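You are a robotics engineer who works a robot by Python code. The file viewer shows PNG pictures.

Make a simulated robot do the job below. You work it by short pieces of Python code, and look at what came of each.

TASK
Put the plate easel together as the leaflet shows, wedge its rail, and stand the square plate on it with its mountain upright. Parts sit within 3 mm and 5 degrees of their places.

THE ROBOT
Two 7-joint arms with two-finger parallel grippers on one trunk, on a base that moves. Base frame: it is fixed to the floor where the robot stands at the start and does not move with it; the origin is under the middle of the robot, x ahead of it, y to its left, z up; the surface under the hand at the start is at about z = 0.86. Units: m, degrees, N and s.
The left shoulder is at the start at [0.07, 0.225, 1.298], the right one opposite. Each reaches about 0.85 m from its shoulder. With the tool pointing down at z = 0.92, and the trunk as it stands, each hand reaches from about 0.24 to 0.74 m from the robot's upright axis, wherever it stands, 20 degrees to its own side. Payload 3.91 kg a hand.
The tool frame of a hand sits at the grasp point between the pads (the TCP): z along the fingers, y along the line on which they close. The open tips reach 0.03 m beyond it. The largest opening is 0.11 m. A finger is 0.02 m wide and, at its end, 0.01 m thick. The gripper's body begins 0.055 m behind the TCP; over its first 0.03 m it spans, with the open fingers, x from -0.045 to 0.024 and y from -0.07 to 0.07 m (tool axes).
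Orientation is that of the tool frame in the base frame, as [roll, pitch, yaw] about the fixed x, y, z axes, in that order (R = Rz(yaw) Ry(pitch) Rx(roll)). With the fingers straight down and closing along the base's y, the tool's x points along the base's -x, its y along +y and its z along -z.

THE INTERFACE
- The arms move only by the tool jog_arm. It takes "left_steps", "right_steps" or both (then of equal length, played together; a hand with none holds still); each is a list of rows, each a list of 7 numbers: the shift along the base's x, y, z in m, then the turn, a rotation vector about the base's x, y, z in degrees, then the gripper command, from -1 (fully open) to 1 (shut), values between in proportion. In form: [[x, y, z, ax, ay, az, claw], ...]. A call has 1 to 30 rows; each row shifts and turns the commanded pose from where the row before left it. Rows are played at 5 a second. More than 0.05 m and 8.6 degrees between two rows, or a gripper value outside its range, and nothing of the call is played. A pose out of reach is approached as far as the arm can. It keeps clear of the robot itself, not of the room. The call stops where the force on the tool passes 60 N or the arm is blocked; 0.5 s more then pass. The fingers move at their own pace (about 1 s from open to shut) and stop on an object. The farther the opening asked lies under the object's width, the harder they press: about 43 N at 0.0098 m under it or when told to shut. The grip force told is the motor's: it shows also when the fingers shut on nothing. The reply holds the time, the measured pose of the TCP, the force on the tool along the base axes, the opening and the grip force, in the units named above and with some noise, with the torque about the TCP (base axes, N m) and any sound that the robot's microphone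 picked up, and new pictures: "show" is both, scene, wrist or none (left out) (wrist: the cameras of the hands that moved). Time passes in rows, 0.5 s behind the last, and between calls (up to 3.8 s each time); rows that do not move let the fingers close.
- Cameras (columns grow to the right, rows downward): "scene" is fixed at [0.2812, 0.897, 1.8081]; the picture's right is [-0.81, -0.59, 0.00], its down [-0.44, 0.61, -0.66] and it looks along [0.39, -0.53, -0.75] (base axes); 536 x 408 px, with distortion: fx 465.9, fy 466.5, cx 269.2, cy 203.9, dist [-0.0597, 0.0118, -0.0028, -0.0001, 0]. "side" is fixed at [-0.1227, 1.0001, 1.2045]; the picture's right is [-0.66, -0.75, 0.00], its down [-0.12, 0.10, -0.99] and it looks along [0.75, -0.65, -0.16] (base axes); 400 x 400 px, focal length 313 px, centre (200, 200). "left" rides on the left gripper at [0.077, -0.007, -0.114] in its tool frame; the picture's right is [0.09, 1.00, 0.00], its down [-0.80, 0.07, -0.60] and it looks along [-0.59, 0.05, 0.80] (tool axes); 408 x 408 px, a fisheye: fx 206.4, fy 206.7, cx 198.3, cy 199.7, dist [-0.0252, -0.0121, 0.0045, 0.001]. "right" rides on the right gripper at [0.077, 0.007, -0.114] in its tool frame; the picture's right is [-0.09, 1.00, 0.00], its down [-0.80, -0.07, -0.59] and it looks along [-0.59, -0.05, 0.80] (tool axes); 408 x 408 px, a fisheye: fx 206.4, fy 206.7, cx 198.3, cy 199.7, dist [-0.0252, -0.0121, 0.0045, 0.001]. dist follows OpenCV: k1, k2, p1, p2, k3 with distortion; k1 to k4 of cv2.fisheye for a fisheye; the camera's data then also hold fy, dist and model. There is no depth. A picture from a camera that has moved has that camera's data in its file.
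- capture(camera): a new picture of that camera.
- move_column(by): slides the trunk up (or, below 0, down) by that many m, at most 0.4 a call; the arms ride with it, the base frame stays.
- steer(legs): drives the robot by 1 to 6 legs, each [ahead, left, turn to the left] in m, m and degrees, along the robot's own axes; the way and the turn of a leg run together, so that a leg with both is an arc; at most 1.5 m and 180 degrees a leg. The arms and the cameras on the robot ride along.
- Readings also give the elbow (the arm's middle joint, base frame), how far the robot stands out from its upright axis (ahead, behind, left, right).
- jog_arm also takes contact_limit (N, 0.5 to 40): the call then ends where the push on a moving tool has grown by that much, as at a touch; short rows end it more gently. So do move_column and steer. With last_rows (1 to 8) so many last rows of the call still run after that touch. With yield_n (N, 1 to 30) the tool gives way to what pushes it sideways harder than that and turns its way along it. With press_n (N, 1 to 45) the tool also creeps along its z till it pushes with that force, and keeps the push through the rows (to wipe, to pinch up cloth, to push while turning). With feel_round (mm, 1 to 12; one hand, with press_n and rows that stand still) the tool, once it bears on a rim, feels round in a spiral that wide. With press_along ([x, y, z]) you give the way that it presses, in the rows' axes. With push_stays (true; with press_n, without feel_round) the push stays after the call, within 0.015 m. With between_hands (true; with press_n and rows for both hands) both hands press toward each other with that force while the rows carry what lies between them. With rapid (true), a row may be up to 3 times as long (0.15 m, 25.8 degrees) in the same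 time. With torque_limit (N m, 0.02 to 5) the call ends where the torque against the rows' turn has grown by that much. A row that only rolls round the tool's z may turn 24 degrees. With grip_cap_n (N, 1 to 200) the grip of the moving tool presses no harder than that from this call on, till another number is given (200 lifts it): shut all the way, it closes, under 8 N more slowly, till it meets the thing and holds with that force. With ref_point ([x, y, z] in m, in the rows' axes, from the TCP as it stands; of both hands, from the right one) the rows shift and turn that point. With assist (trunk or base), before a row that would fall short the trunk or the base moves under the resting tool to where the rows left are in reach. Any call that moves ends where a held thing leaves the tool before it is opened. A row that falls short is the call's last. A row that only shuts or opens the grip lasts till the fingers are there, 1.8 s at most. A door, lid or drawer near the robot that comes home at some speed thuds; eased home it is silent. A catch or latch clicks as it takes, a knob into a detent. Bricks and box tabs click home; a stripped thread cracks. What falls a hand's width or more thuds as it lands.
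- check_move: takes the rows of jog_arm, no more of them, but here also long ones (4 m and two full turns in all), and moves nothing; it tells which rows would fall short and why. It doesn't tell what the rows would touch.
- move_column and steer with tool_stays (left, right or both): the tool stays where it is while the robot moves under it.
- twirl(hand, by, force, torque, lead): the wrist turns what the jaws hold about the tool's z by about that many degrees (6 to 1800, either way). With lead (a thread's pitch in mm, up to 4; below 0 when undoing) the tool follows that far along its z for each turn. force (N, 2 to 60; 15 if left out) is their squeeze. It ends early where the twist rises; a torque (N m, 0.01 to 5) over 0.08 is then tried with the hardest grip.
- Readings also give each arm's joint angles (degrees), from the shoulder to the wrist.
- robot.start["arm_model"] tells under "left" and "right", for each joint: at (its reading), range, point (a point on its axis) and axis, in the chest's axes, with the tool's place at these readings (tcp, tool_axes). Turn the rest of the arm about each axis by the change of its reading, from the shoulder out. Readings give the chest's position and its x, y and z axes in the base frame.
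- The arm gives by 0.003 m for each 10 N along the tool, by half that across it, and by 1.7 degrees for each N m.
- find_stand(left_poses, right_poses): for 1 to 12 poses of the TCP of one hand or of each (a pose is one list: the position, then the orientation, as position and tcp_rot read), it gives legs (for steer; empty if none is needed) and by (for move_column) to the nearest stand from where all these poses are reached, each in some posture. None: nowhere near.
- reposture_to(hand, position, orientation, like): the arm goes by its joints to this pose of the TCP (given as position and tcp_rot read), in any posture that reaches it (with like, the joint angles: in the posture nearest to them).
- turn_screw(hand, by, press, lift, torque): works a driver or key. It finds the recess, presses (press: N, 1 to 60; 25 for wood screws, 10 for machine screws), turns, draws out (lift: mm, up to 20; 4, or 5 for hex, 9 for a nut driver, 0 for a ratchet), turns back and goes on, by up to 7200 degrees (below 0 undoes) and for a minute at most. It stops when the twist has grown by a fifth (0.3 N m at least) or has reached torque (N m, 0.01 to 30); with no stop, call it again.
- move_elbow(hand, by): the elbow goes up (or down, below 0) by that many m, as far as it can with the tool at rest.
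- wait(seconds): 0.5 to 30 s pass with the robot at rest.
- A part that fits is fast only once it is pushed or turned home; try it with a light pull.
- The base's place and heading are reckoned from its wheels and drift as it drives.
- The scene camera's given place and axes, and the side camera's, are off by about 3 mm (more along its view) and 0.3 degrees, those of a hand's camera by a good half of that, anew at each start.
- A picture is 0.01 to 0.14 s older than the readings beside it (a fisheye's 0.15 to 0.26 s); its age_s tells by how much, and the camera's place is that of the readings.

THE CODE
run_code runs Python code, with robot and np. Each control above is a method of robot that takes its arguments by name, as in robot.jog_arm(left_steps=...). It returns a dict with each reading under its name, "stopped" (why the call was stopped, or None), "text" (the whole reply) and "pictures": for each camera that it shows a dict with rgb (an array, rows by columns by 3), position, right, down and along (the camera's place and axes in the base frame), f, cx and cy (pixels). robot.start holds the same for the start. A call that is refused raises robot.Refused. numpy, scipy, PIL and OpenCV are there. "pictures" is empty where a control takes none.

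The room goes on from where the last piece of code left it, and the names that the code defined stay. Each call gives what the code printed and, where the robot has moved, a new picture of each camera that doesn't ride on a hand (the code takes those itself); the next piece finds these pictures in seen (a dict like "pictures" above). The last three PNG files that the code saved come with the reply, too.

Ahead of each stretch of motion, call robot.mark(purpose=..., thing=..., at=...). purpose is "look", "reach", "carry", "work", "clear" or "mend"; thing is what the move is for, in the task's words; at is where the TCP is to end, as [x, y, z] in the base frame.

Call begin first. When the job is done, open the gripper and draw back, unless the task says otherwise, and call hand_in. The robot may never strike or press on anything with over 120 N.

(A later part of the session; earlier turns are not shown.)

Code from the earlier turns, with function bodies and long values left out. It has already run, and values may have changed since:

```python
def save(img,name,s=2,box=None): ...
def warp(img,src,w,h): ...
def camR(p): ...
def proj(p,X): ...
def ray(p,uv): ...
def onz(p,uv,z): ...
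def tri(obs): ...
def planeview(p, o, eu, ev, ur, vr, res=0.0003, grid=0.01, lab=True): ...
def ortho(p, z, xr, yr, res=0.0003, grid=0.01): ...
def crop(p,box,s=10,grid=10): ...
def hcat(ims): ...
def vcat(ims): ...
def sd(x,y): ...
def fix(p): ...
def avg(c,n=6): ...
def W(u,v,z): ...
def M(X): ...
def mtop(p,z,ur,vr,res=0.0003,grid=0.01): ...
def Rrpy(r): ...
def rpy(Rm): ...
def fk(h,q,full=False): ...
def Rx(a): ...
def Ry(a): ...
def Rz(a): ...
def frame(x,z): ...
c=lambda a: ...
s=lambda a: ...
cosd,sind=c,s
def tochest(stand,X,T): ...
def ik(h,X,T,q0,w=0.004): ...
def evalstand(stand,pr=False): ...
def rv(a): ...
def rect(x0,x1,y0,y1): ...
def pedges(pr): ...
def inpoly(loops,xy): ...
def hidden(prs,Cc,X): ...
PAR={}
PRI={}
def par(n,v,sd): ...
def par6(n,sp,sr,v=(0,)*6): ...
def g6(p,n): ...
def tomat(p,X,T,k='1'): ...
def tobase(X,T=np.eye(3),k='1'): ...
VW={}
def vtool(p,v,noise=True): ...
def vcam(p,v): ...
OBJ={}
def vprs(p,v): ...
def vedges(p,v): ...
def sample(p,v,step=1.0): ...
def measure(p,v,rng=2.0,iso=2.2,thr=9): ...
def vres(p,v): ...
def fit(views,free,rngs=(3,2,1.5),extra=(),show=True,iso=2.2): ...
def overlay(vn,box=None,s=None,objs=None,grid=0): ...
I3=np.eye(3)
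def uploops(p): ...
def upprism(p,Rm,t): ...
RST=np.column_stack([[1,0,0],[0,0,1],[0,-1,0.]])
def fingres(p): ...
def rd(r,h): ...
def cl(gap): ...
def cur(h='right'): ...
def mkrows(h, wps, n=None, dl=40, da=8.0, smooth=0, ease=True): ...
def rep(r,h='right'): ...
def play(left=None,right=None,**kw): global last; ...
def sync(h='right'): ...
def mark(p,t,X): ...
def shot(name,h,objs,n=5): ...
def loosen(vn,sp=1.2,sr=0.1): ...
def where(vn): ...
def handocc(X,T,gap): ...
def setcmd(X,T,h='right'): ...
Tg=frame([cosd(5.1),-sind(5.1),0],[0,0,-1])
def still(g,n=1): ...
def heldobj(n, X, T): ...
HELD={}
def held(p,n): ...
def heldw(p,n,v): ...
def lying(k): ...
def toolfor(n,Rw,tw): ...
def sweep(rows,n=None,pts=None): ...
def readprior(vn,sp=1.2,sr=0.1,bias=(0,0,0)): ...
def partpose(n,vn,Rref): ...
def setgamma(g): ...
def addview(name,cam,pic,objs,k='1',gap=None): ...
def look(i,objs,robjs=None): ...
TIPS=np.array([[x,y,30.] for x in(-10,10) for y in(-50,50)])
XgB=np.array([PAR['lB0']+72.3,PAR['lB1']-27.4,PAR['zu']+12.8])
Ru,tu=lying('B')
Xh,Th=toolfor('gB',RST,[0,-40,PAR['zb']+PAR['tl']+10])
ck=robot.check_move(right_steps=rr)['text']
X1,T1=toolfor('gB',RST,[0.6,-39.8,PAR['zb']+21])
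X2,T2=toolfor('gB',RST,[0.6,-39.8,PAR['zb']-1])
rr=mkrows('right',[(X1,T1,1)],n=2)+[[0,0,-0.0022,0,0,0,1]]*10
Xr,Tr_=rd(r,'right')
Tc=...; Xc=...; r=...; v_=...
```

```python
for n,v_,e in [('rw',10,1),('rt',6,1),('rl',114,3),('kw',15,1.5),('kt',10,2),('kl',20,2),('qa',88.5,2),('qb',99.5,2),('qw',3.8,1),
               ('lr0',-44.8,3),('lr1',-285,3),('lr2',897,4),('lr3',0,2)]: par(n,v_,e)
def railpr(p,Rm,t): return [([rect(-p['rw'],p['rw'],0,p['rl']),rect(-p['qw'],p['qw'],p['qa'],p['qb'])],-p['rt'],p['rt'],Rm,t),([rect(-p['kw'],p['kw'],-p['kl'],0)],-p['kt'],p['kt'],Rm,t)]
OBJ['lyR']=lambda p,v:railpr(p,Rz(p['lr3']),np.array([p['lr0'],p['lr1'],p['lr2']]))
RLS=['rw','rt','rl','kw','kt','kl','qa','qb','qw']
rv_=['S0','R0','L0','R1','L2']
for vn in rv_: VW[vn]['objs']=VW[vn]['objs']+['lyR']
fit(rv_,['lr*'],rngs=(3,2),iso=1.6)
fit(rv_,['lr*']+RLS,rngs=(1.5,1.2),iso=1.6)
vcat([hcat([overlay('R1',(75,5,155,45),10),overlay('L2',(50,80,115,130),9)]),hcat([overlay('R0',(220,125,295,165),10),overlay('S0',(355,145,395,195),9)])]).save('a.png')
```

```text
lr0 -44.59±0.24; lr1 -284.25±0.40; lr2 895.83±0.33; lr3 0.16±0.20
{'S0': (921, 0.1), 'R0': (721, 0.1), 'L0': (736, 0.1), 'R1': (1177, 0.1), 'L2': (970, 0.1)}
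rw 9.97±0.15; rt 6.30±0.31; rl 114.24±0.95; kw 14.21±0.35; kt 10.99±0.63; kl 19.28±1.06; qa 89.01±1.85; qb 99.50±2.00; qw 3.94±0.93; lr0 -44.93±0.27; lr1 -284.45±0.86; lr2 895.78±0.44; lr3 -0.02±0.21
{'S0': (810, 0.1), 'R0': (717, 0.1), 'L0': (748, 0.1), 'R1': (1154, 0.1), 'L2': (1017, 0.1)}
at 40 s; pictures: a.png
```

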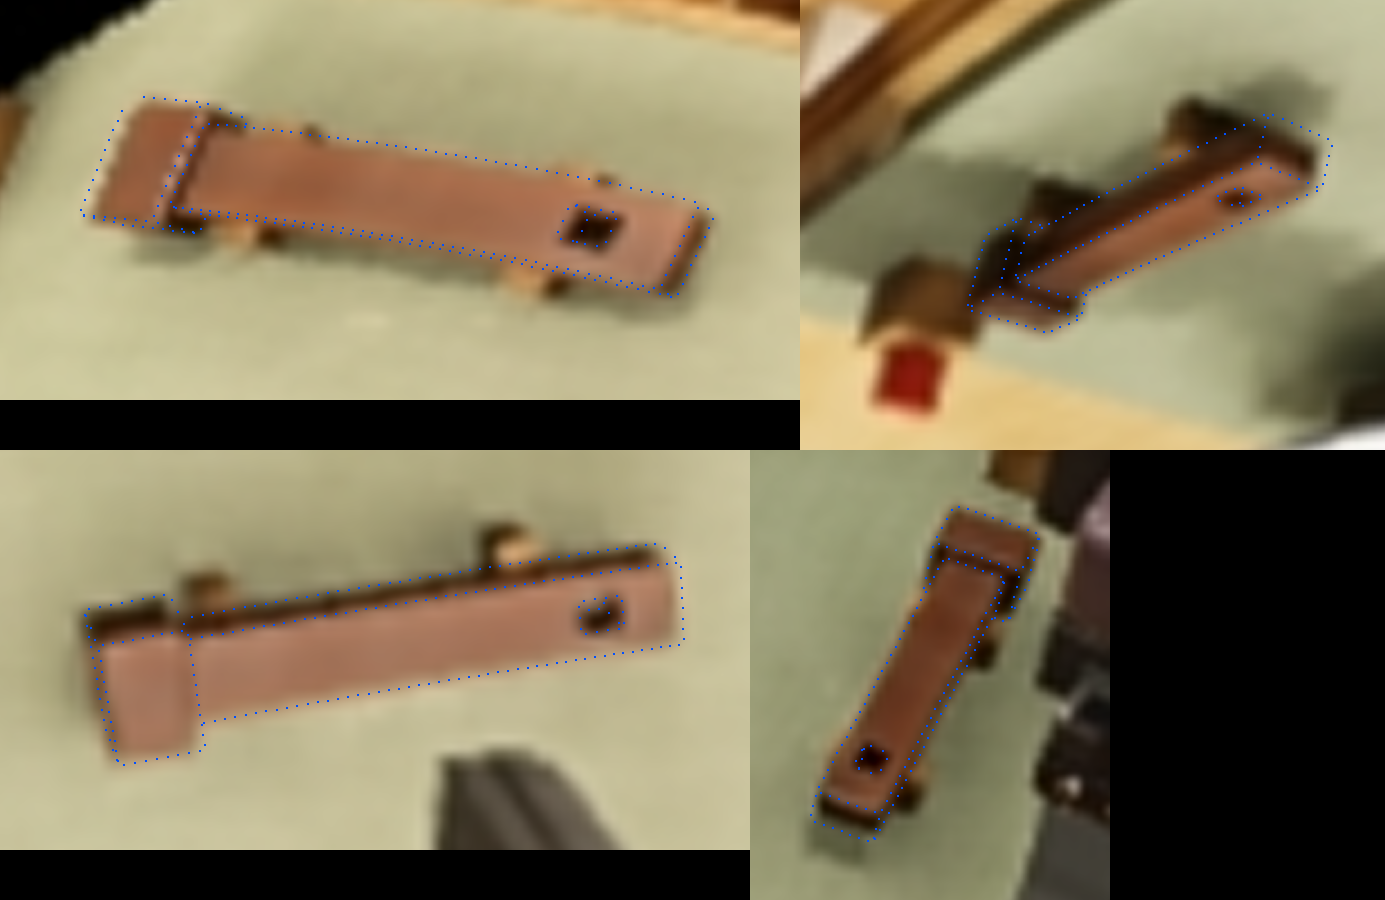

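```python
Xc,Tc=cur(); Tc=Ry(-0.4)@Tc; Xc=Xc+[0,0,4.7]
mark('clear','second upright',Xc+[0,-45,5])
r=play(right=mkrows('right',[(Xc,Tc,1)],n=1)+still(cl(70),1))
Tr=frame([0,1,0],[0,sind(30),-cosd(30)]); XgR=np.array([PAR['lr0'],PAR['lr1']-25.5,PAR['lr2']+17.5])
rr=mkrows('right',[(Xc+[0,-45,4],Tc,cl(70)),(XgR+[0,-5,38],Tr,cl(50))],smooth=1.5)
sweep(rr,'g0',TIPS); ck=robot.check_move(right_steps=rr)['text']; print(ck); assert 'every row' in ck
mark('reach','rail',XgR)
r=play(right=rr)
R11=shot('R11','right',['lyR','base','stA','stB']); fit(['R11'],['nR11*'],rngs=(4,3),extra=[readprior('R11')],show=False)
fit(rv_+['R11'],['nR11*','lr*']+RLS,rngs=(2,1.2),extra=[readprior('R11')]); where('R11')
overlay('R11',(0,0,408,260),3).save('a.png'); overlay('R11',(150,80,250,210),8).save('b.png')
```

```text
right t 40.5 stop: None X [ 25.5 -55.3 970.7] dX [-0.5  1.1  0. ] dR [-0.01  0.3   0.1 ] F [-0.3  0.  -0.1] Tq [0.   0.03 0.02] gap 0.0698 0.1 q [57.4, 67.5, -119.5, 101.9, 43.9, 32.9, -110.7] chest 1.2974
   right joints allow a turn about the tool's z of [290.0, -70.0]
[ 26. -75. 972.] low [ 75. -45. 958.] body [  91. -175.  920.]
[  22. -109.  973.] low [ 71. -80. 958.] body [  88. -166.  925.]
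[  14. -138.  971.] low [  63. -110.  952.] body [  81. -200.  930.]
[   5. -165.  968.] low [  54. -140.  946.] body [  72. -231.  937.]
[  -4. -192.  965.] low [  45. -170.  940.] body [  64. -262.  944.]
[ -13. -219.  962.] low [  36. -200.  935.] body [  56. -291.  951.]
[ -22. -247.  959.] low [  27. -231.  930.] body [  47. -319.  958.]
[ -31. -274.  956.] low [  18. -262.  926.] body [  38. -345.  966.]
[ -40. -301.  953.] low [   9. -293.  922.] body [  30. -370.  973.]
[ -45. -315.  951.] low [ -95. -309.  920.] body [-115. -381.  976.]
every row is in reach
right t 43.6 stop: None X [ -44.5 -313.9  952.5] dX [0.4 1.1 1.2] dR [0.1  0.17 0.16] F [-0.4  1.  -0.2] Tq [-0.01  0.01  0.05] gap 0.051 0.0 q [60.2, 119.5, -99.4, 131.8, -35.7, 13.3, -143.8] chest 1.2967
   right joints allow a turn about the tool's z of [320.0, -30.0]
rw 9.96±0.06; rt 6.01±0.32; rl 112.40±0.50; kw 13.31±0.15; kt 10.58±0.97; kl 19.14±1.22; qa 88.94±0.61; qb 99.50±0.52; qw 4.10±0.88; lr0 -44.93±0.25; lr1 -284.42±0.50; lr2 896.29±0.41; lr3 0.05±0.10
{'S0': (650, 0.1), 'R0': (555, 0.1), 'L0': (704, 0.1), 'R1': (1071, 0.1), 'L2': (906, 0.1), 'R11': (550, 0.11, 1.37, 1.79, 0.44, 0.06, 0.03, -0.02)}
R11 seen [ -44.4 -314.4  953.8] -cmd [0.5 0.5 2.5] [0.1  0.1  0.19] -read [ 0.1 -0.6  1.3] [-0.   -0.07  0.03]
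at 44 s; pictures: scene, side, a.png, b.png
```

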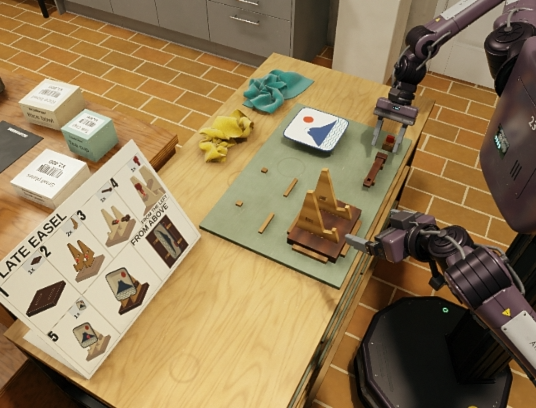

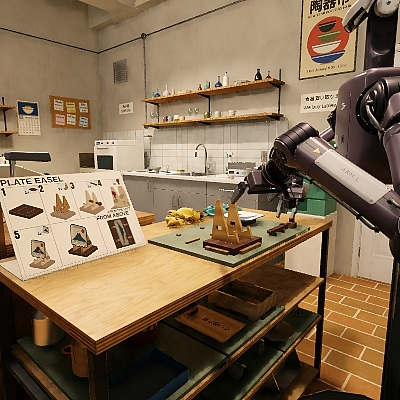

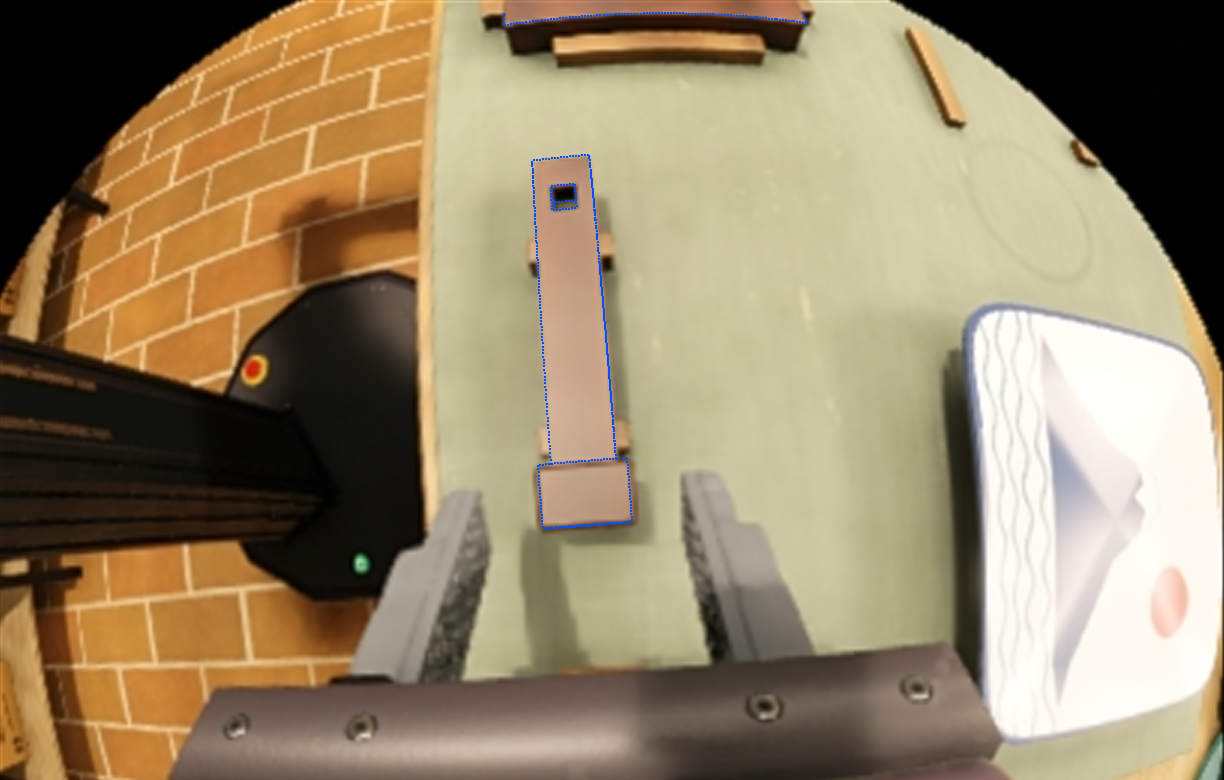

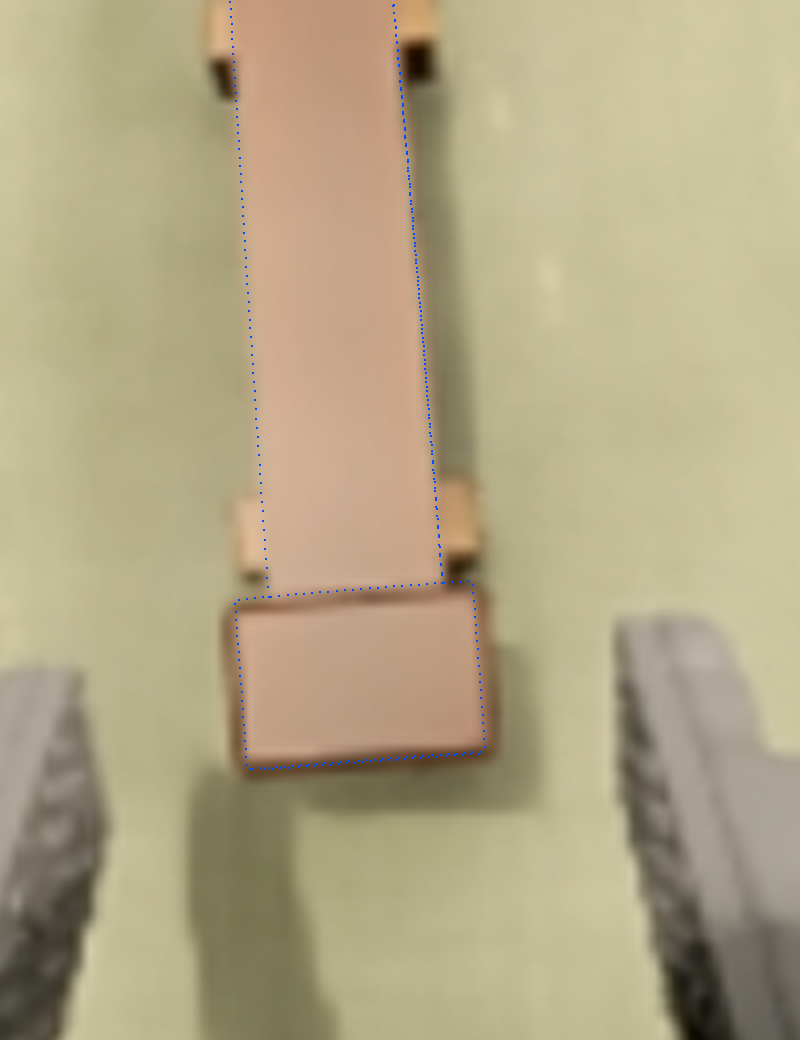

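```python
setcmd(*vtool(PAR,VW['R11']))
XgR=np.array([PAR['lr0'],PAR['lr1']-24.8,PAR['lr2']+17.0])
r=play(right=mkrows('right',[(XgR,Tr,cl(42))],n=3)+still(cl(35),1)+still(1,1))
Xc,Tc=cur(); heldobj('gR',Tc.T@(np.array([PAR['lr0'],PAR['lr1'],PAR['lr2']])-Xc),Tc.T)
OBJ['hR']=lambda p,v:railpr(p,*heldw(p,'gR',v))
for i in(3,4,5): PRI['gR%d'%i]=(0,.3)
R12=shot('R12','right',['hR']); fit(['R12'],['gR*'],rngs=(5,3,1.5))
assert 0.025<r['right_finger_gap']<0.032 and np.abs(g6(PAR,'gR')).max()<3
zh=PAR['zb']+PAR['hh']; uh=PAR['ha']+0.5
Xh,Th=toolfor('gR',I3,[uh,-167,zh])
rr=mkrows('right',[(Xc+[0,0,35],Tc,1),(Xh+[0,-35,0],Th,1),(Xh,Th,1)],smooth=1.5,dl=28)
sweep(rr,'gR',pedges(railpr(PAR,I3,np.zeros(3))[0])[0])
ck=robot.check_move(right_steps=rr)['text']; print(ck); assert 'every row' in ck
mark('carry','rail',Xh)
r=play(right=rr+still(1,1))
PRI['gR4']=(0,1.5)
EAS=['base','stA','stB']
v_=look(13,EAS+['hR'])
fit(v_,['nL13*','nR13*'],rngs=(4,2),extra=[readprior('R13')],show=False)
fit(v_,['nL13*','nR13*','gR*','sA*','sB*'],rngs=(2,1.2),extra=[readprior('R13')])
where('R13'); Rw,tw=partpose('gR','R13',I3); print('tip',tw+Rw@[0,113,0])
def hole(k): _,_,_,Rm,t=OBJ['st'+k](PAR,None)[0]; return t+Rm@[PAR['ha'],PAR['hh'],0]
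print(hole('A'),hole('B'))
overlay('R13',(0,0,408,260),3).save('a.png'); hcat([overlay('L13',(80,50,235,150),6),overlay('S13',(280,130,370,262),6)]).save('b.png'); overlay('R13',(130,0,230,80),12).save('c.png')
```

```text
right t 45.5 stop: None X [ -49.  -307.2  911.7] dX [-4.1  2.  -1.6] dR [ 0.   -0.   -0.34] F [0.2 0.2 0.2] Tq [-0.   -0.01  0.01] gap 0.0287 43.0 q [60.1, 113.1, -107.0, 128.0, -29.0, 8.8, -145.3] chest 1.2971
   left_mean force [0.15, 0.0, 0.36]
   right_mean force [0.32, 0.46, 0.09]
   right joints allow a turn about the tool's z of [330.0, -30.0]
gR0 -0.73±0.33; gR1 -0.31±0.10; gR2 -0.82±0.48; gR3 -0.41±0.25; gR4 -0.27±0.24; gR5 0.74±0.16
{'R12': (358, 0.19)}
[ -45. -309.  926.] low [ -33. -173.  903.] body [-115. -376.  951.]
[ -40. -304.  945.] low [ -29. -168.  922.] body [-110. -370.  970.]
[ -26. -287.  952.] low [ -15. -151.  928.] body [ -96. -354.  977.]
[  -9. -267.  954.] low [   1. -131.  931.] body [ -79. -335.  979.]
[   7. -248.  957.] low [  18. -112.  934.] body [ -62. -315.  982.]
[  22. -228.  960.] low [ 31. -91. 937.] body [ -47. -295.  985.]
[  26. -204.  961.] low [  16. -180.  938.] body [ -43. -271.  985.]
[  26. -191.  961.] low [  16. -167.  938.] body [ -43. -258.  985.]
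every row is in reach
right t 47.7 stop: None X [  22.5 -191.7  958. ] dX [-4.  -0.9 -2.6] dR [-0.17 -0.25 -0.23] F [-0.1  0.3  0.2] Tq [0.   0.   0.02] gap 0.0287 42.5 q [64.0, 93.8, -89.1, 125.9, -43.0, 3.5, -124.5] chest 1.2971
   right joints allow a turn about the tool's z of [290.0, -40.0]
sA0 0.98±0.28; sA1 0.40±0.26; sA2 -0.09±0.41; sA3 0.19±0.23; sA4 0.02±0.26; sA5 -0.12±0.22; sB0 -0.59±0.15; sB1 0.17±0.31; sB2 -0.43±0.29; sB3 0.11±0.31; sB4 0.15±0.21; sB5 0.42±0.29; gR0 0.40±0.34; gR1 -0.19±0.10; gR2 -2.27±0.47; gR3 -0.44±0.25; gR4 -0.58±0.37; gR5 0.70±0.16
{'R13': (1058, 0.18, 1.53, 1.99, -0.31, 0.11, -0.05, 0.12), 'L13': (965, 0.11, 0.47, 0.29, 0.1, -0.08, 0.04, 0.14), 'S13': (372, 0.1)}
R13 seen [  24.2 -191.3  958.6] -cmd [-2.2 -0.6 -1.9] [-0.18 -0.28 -0.09] -read [1.8 0.4 0.6] [-0.02 -0.03  0.14]
part at [  24.19 -167.47  943.59] tilt [-0.49 -0.33 -0.07]
tip [ 24.32713081 -54.47198195 942.62715886]
[ 26.65279166  40.20101104 943.80033095] [ 25.18069975 -39.72780765 943.40836119]
at 48 s; pictures: scene, side, a.png, b.png, c.png
```

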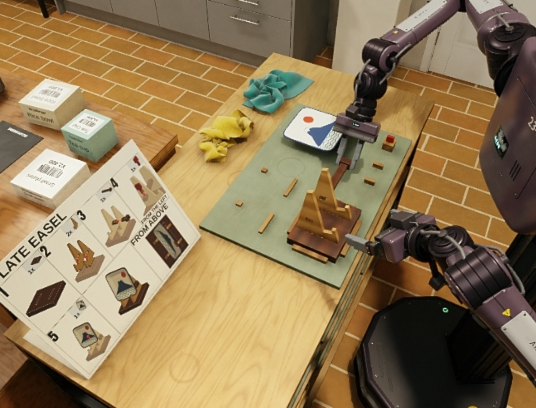

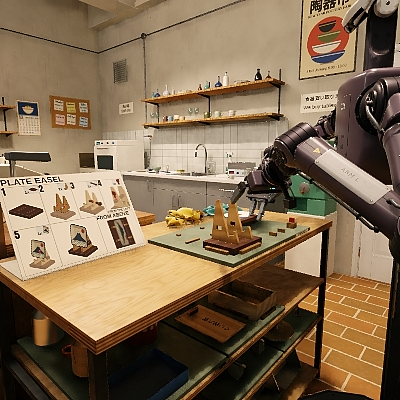

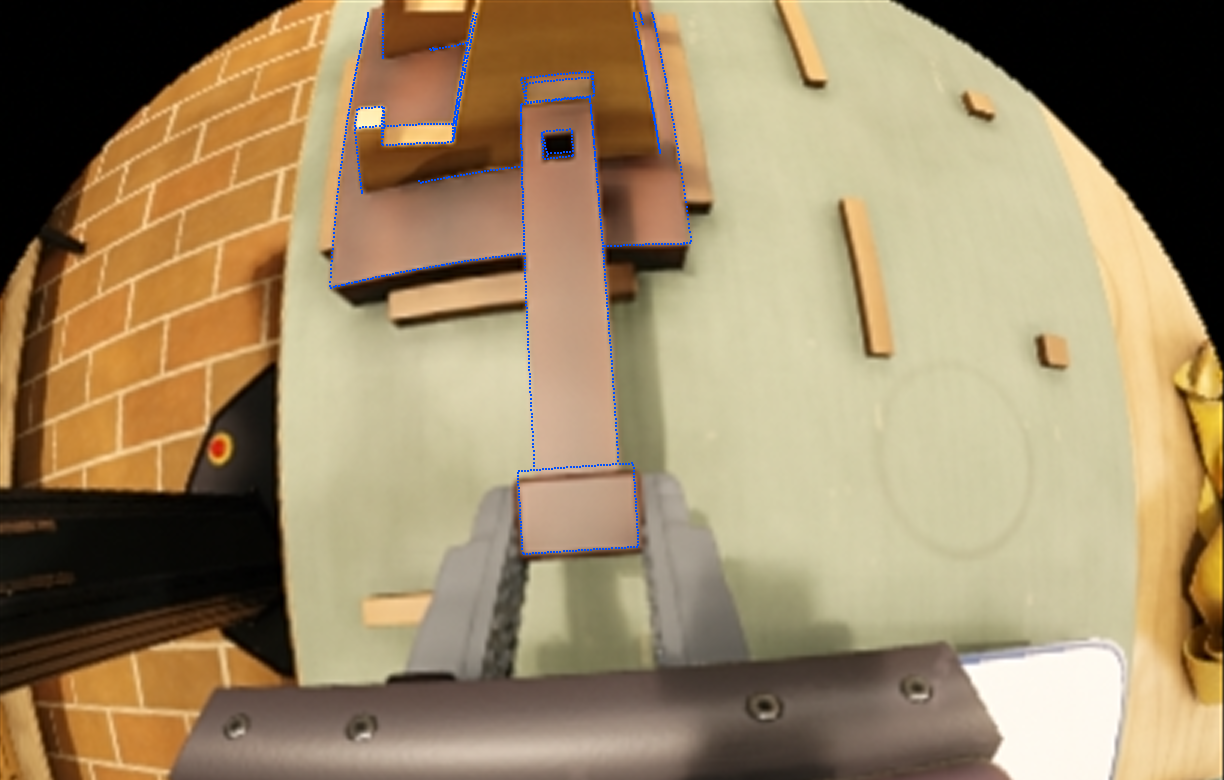

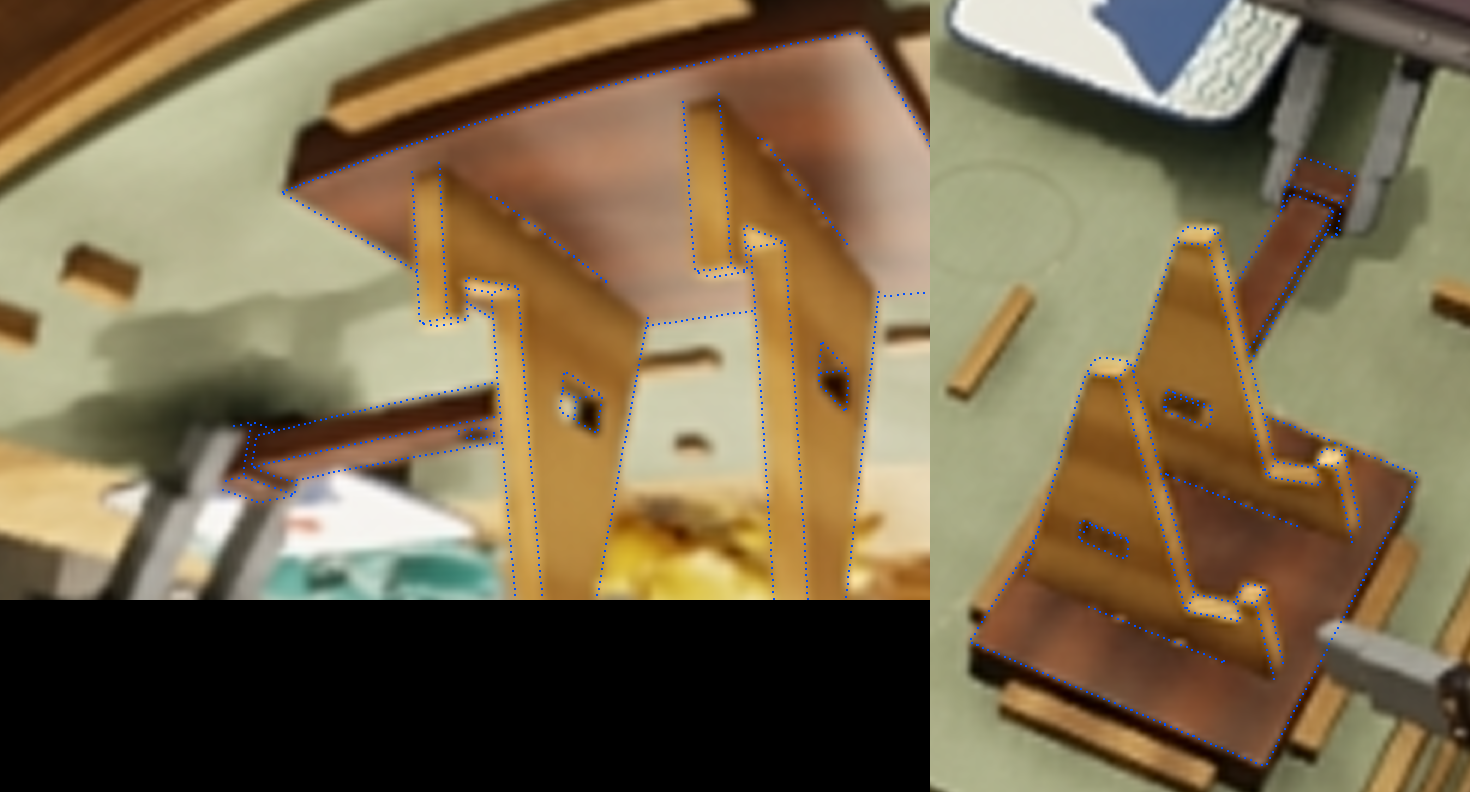

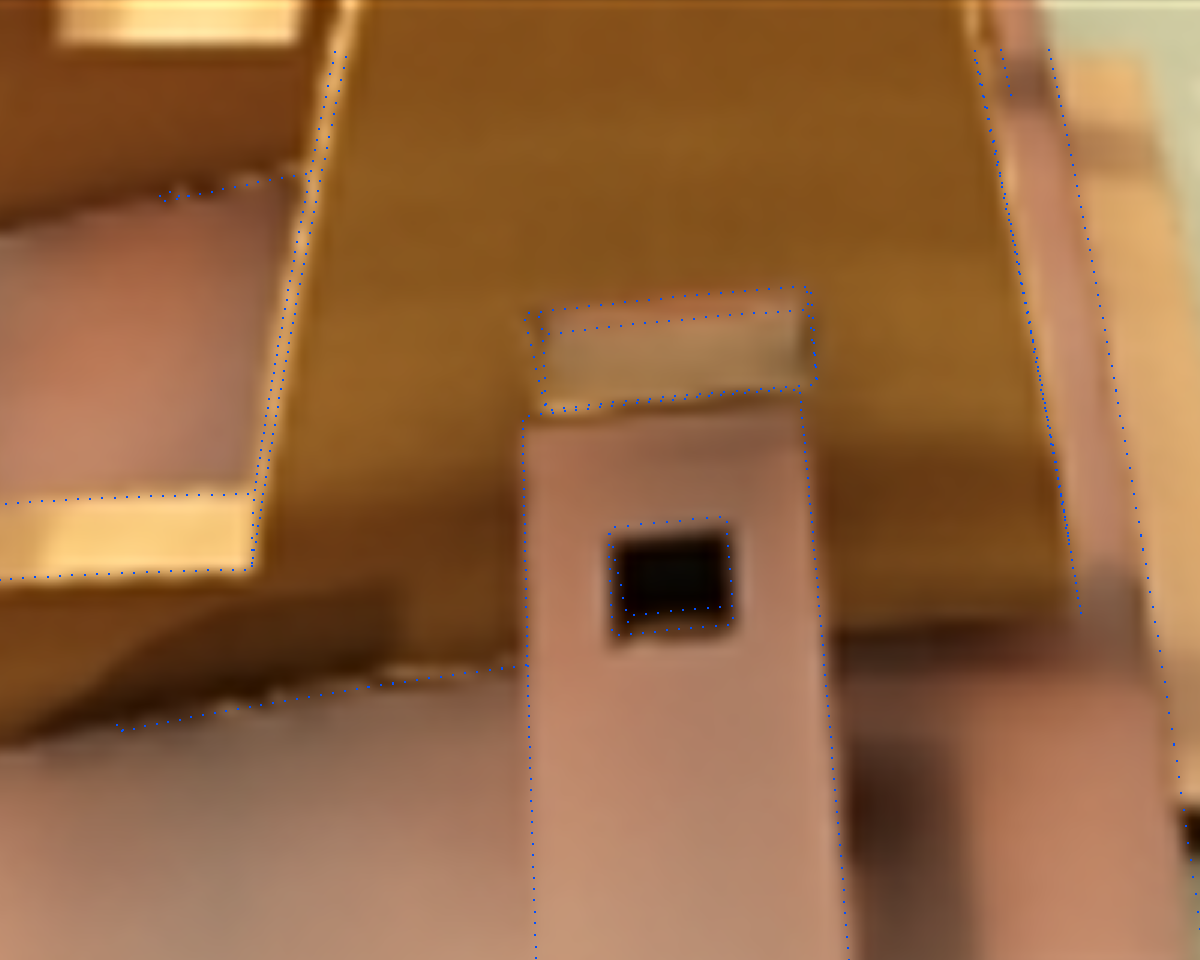

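```python
setcmd(*vtool(PAR,VW['R13']))
Rr=Rz(-0.55); dr=Rr@[0,1,0]; HB=np.array([25.45,-40,943.7])
def railat(vt): return toolfor('gR',Rr,HB+dr*(vt+40-113))
X1,T1=railat(-50); X2,T2=railat(20)
mark('carry','rail through the mortises',railat(68)[0])
rr=mkrows('right',[(X1,T1,1)],n=2); stp=(tobase(X2)[0]-tobase(X1)[0])
rr+=[list(stp*2.5/70)+[0,0,0,1]]*4+[list(stp*5/70)+[0,0,0,1]]*12
r=play(right=rr,contact_limit=4)
v_=look(14,EAS+['hR'])
fit(v_,['nL14*','nR14*'],rngs=(4,2),extra=[readprior('R14')],show=False)
fit(v_,['nL14*','nR14*','gR*','sA*','sB*'],rngs=(2,1.2),extra=[readprior('R14')])
where('R14'); Rw,tw=partpose('gR','R14',I3); print('tip',tw+Rw@[0,113,0]); print(hole('A'),hole('B'))
overlay('R14',(0,0,408,260),3).save('a.png'); hcat([overlay('L14',(110,50,235,150),7),overlay('S14',(280,150,370,262),7)]).save('b.png')
```

```text
right t 50.4 stop: stopped in row 11 (right hand): the force on the tool changed by as much as was asked; the commanded pose now lies on the row's line, as far along as the tool got X [  25.5 -159.2  959.3] dX [  0.6 -42.2   0.8] dR [ 0.12  0.14 -0.21] F [0.9 0.4 0.1] Tq [-0.02  0.03 -0.03] gap 0.0287 42.8 q [64.0, 88.3, -87.7, 125.0, -43.7, 1.1, -120.0] chest 1.2965
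   right joints allow a turn about the tool's z of [290.0, -50.0]
   stopped in row 11 (right hand) the force on the tool changed by as much as was asked; the commanded pose now lies on the row's line, as far along as the tool got
sA0 0.47±0.33; sA1 0.70±0.31; sA2 -0.87±0.31; sA3 0.57±0.29; sA4 0.64±0.30; sA5 0.09±0.24; sB0 -0.09±0.19; sB1 3.07±0.43; sB2 0.63±0.36; sB3 2.00±0.43; sB4 1.80±0.19; sB5 0.19±0.47; gR0 -0.03±0.36; gR1 -0.21±0.10; gR2 -1.59±0.48; gR3 -0.41±0.25; gR4 -0.43±0.44; gR5 0.68±0.17
{'R14': (1129, 0.18, 0.37, 0.47, 0.5, 0.14, -0.0, 0.06), 'L14': (819, 0.1, -0.2, -0.78, 1.13, -0.1, 0.01, 0.04), 'S14': (340, 0.2)}
R14 seen [  25.6 -160.3  960.1] -cmd [ 0.2 -1.1  0.8] [0.08 0.04 0.07] -read [ 0.2 -1.1  0.8] [0.08 0.04 0.07]
part at [  25.67 -136.24  944.6 ] tilt [ 0.35  0.21 -0.66]
tip [ 26.97671042 -23.25462668 945.2849538 ]
[ 26.62083384  40.29644853 942.74023364] [ 26.96235594 -38.3962229  943.67585385]
at 50 s; pictures: scene, side, a.png, b.png
```

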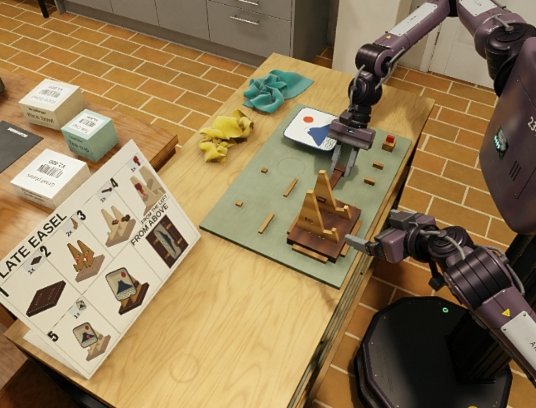

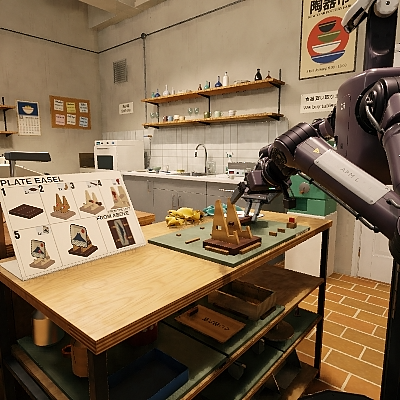

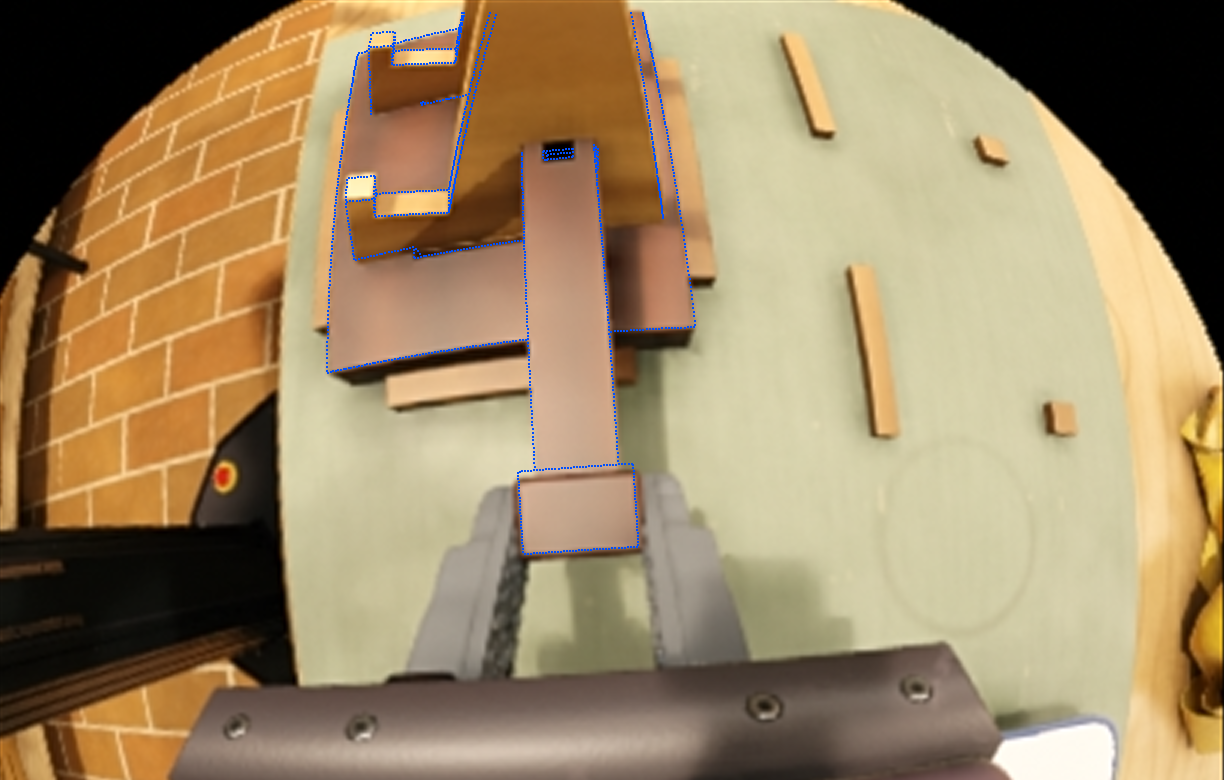

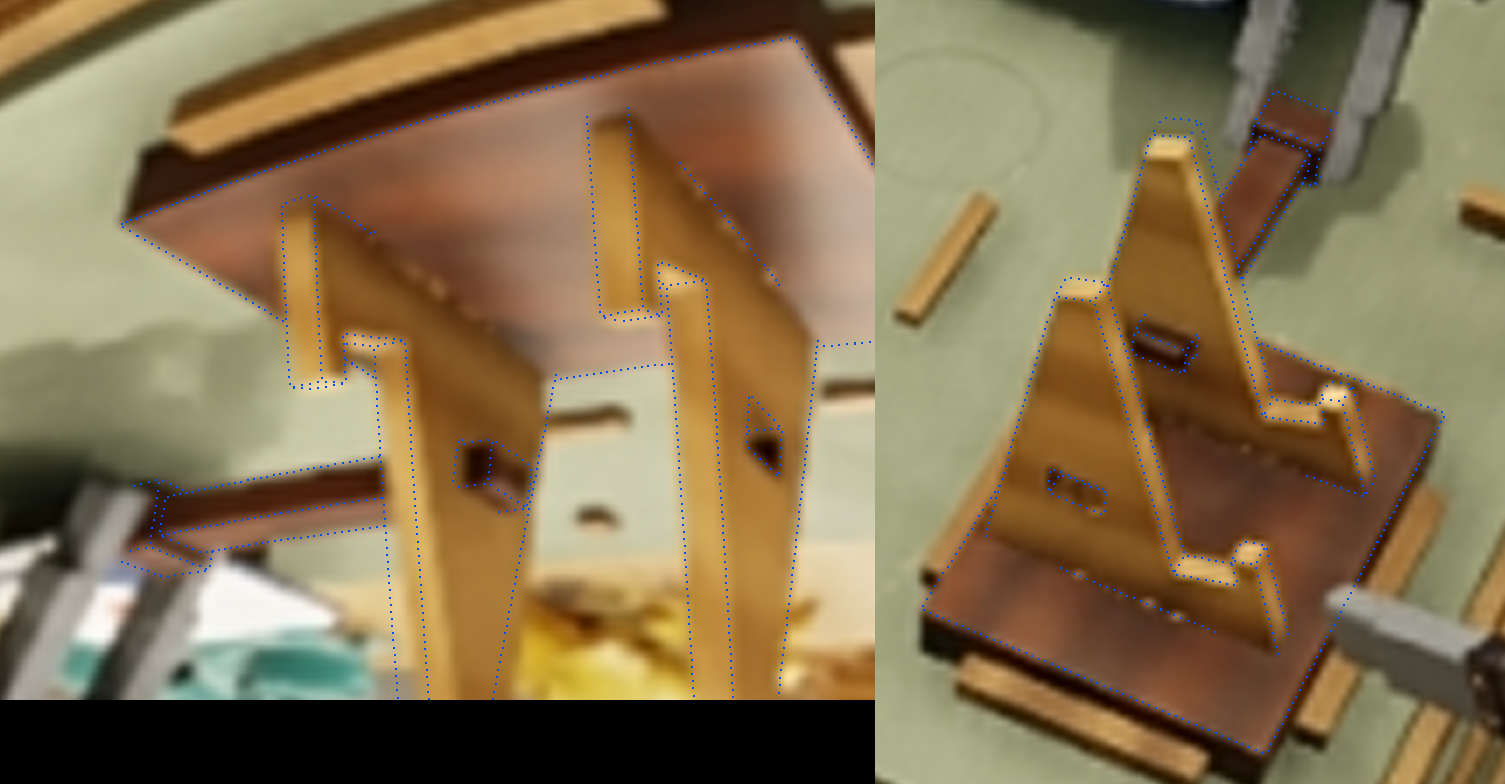

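```python
for i,x in enumerate([0,0,0.3,-3,0,0]): PAR['sB%d'%i]=x
for k in 'AB':
    for i in range(3,6): PRI['s%s%d'%(k,i)]=(0,4)
fit(v_,['nL14*','nR14*','gR*','sA*','sB*'],rngs=(2.5,2,1.5,1.2),extra=[readprior('R14')])
where('R14'); Rw,tw=partpose('gR','R14',I3); print('tip',tw+Rw@[0,113,0]); print(hole('A'),hole('B'))
hcat([overlay('L14',(110,50,235,170),7),overlay('S14',(280,150,370,262),7)]).save('b.png'); vcat([overlay('R14',(110,0,240,95),9),crop(VW['R14']['pic'],(150,30,230,70),15,0)]).save('c.png')
```

```text
sA0 0.43±0.33; sA1 0.75±0.32; sA2 -0.88±0.32; sA3 0.57±0.30; sA4 0.66±0.30; sA5 0.10±0.24; sB0 0.31±0.14; sB1 0.74±0.25; sB2 0.75±0.27; sB3 -3.83±0.26; sB4 0.79±0.18; sB5 0.28±0.23; gR0 -0.01±0.36; gR1 -0.20±0.10; gR2 -1.63±0.48; gR3 -0.41±0.25; gR4 -0.45±0.45; gR5 0.68±0.17
{'R14': (1205, 0.19, 0.4, 0.49, 0.47, 0.14, 0.01, 0.06), 'L14': (953, 0.1, -0.1, -0.83, 1.01, -0.11, 0.0, 0.06), 'S14': (394, 0.2)}
R14 seen [  25.7 -160.3  960.1] -cmd [ 0.2 -1.1  0.8] [0.08 0.06 0.07] -read [ 0.2 -1.1  0.8] [0.08 0.06 0.07]
part at [  25.69 -136.24  944.61] tilt [ 0.33  0.22 -0.65]
tip [ 26.98254188 -23.24724389 945.26511742]
[ 26.598582    40.34950436 942.72218233] [ 26.56974547 -36.15768217 944.18641644]
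at 50 s; pictures: b.png, c.png
```

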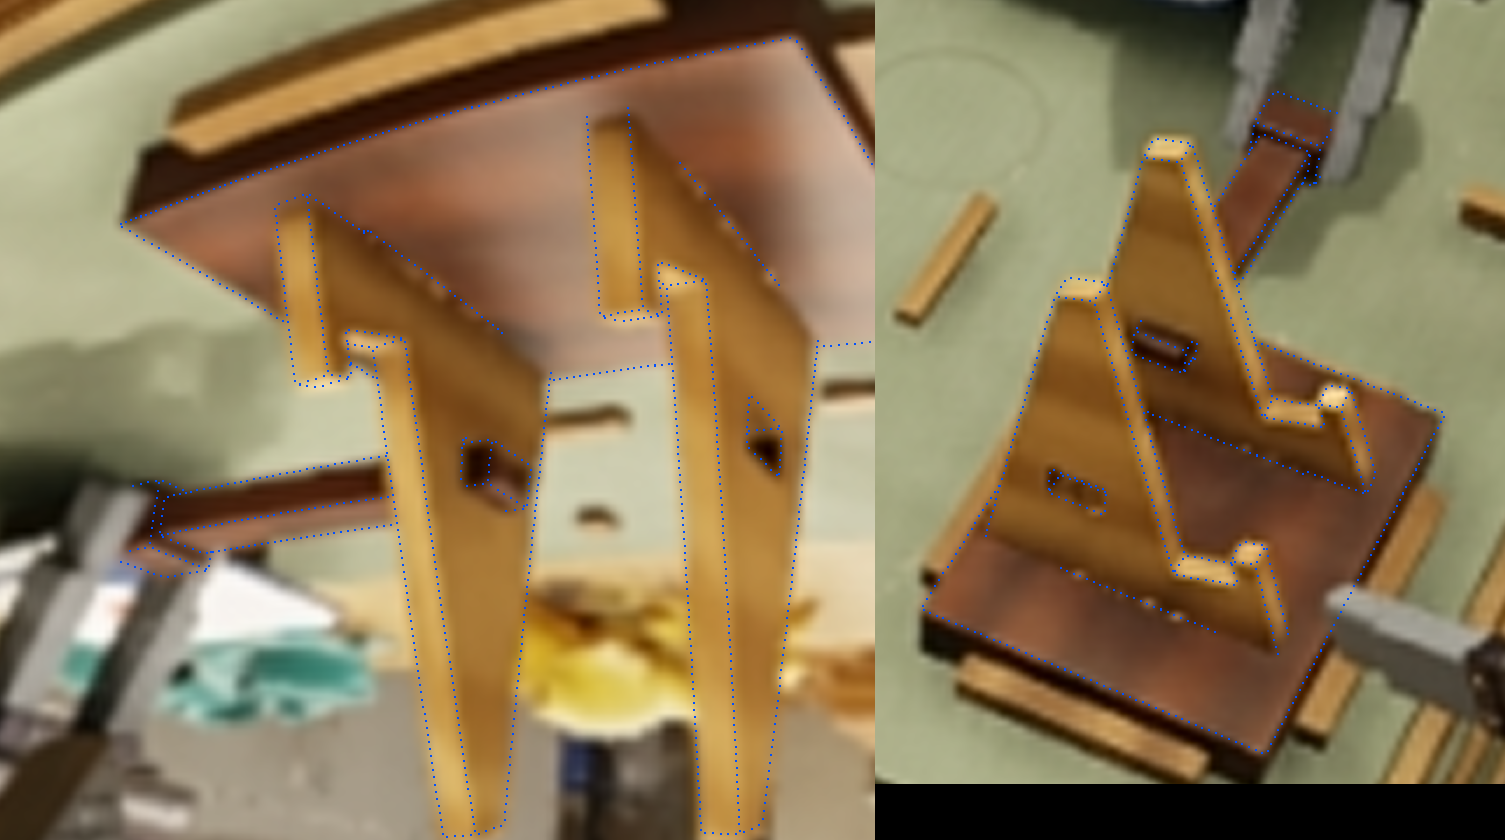

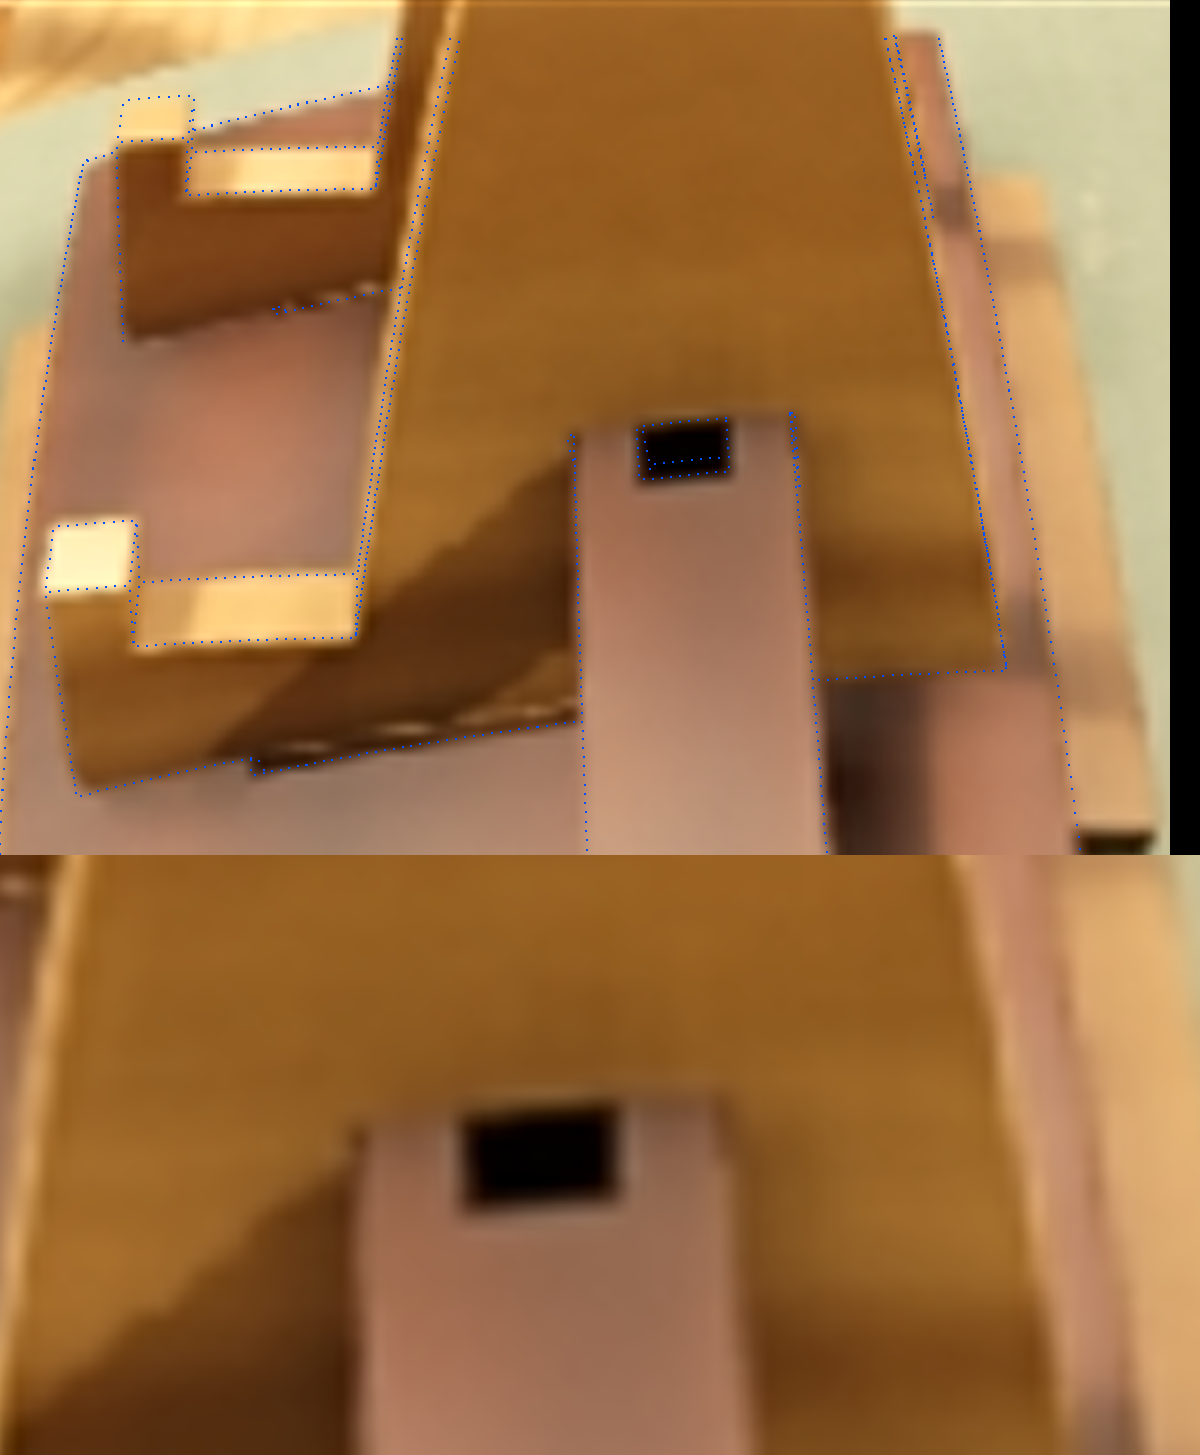

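```python
setcmd(*vtool(PAR,VW['R14']))
Rr=Rz(-0.3); dr=Rr@[0,1,0]; HB=np.array([25.9,-40,943.5])
X1,T1=railat(-24.5); X2,T2=railat(20)
mark('carry','rail through the mortises',railat(68)[0])
rr=mkrows('right',[(X1,T1,1)],n=2); stp=(tobase(X2)[0]-tobase(X1)[0])
rr+=[list(stp/13)+[0,0,0,1]]*13
r=play(right=rr,contact_limit=5)
def raillook(i):
    v_=look(i,EAS+['hR']); a,b='nL%d*'%i,'nR%d*'%i; rp=[readprior(v_[0])]
    fit(v_,[a,b],rngs=(3,2),extra=rp,show=False)
    for k in 'BA':
        best=None; P_=dict(PAR)
        for t in(0,-2,-4,2.5):
            PAR.update(P_)
            for j,x in enumerate([0.5,0,0,t,0,0]): PAR['s%s%d'%(k,j)]=x
            fit(v_,['s%s*'%k],rngs=(2,1.5),show=False)
            sc=sum((np.exp(-(vres(PAR,VW[n])/0.4)**2)*VW[n]['m'][4]).sum() for n in v_[1:])
            if best is None or sc>best[0]: best=(sc,dict(PAR))
        PAR.update(best[1])
    fit(v_,[a,b,'sA*','sB*'],rngs=(1.5,1.2),extra=rp)
    where(v_[0]); Rw,tw=partpose('gR',v_[0],I3); print('tip',tw+Rw@[0,113,0]); print(hole('A'),hole('B'))
    overlay(v_[0],(0,0,408,260),3).save('a.png'); hcat([overlay(v_[1],(120,50,245,170),7),overlay(v_[2],(280,150,370,262),7)]).save('b.png')
    return v_
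v_=raillook(15)
```

```text
right t 53.9 stop: None X [  26.1 -114.8  958.7] dX [ 0.4  2.1 -0.4] dR [0.25 0.16 0.18] F [-0.5 -2.   2. ] Tq [ 0.13 -0.03 -0.05] gap 0.0287 42.7 q [64.4, 80.0, -86.2, 123.4, -45.6, -3.1, -115.3] chest 1.2965
   right joints allow a turn about the tool's z of [290.0, -50.0]
sA0 0.47±0.14; sA1 0.60±0.26; sA2 -1.08±0.27; sA3 0.50±0.26; sA4 0.58±0.18; sA5 0.21±0.23; sB0 -0.09±0.23; sB1 -0.17±0.16; sB2 0.04±0.30; sB3 -3.31±0.18; sB4 0.34±0.20; sB5 -0.06±0.17
{'R15': (1245, 0.19, 0.97, -0.26, 0.31, 0.13, 0.11, 0.08), 'L15': (937, 0.1, -0.26, -0.76, 1.0, -0.09, 0.03, 0.07), 'S15': (410, 0.2)}
R15 seen [  25.2 -117.2  959.4] -cmd [-0.5 -0.2  0.3] [0.3  0.12 0.11] -read [-0.9 -2.4  0.7] [ 0.05 -0.04 -0.06]
part at [ 25.06 -93.13 943.92] tilt [ 0.3   0.12 -0.19]
tip [ 25.4297668   19.8712994  944.50869745]
[ 26.57789021  40.30309156 942.56060911] [ 25.8262089  -37.6188543  943.71782613]
at 54 s; pictures: scene, side, a.png, b.png
```

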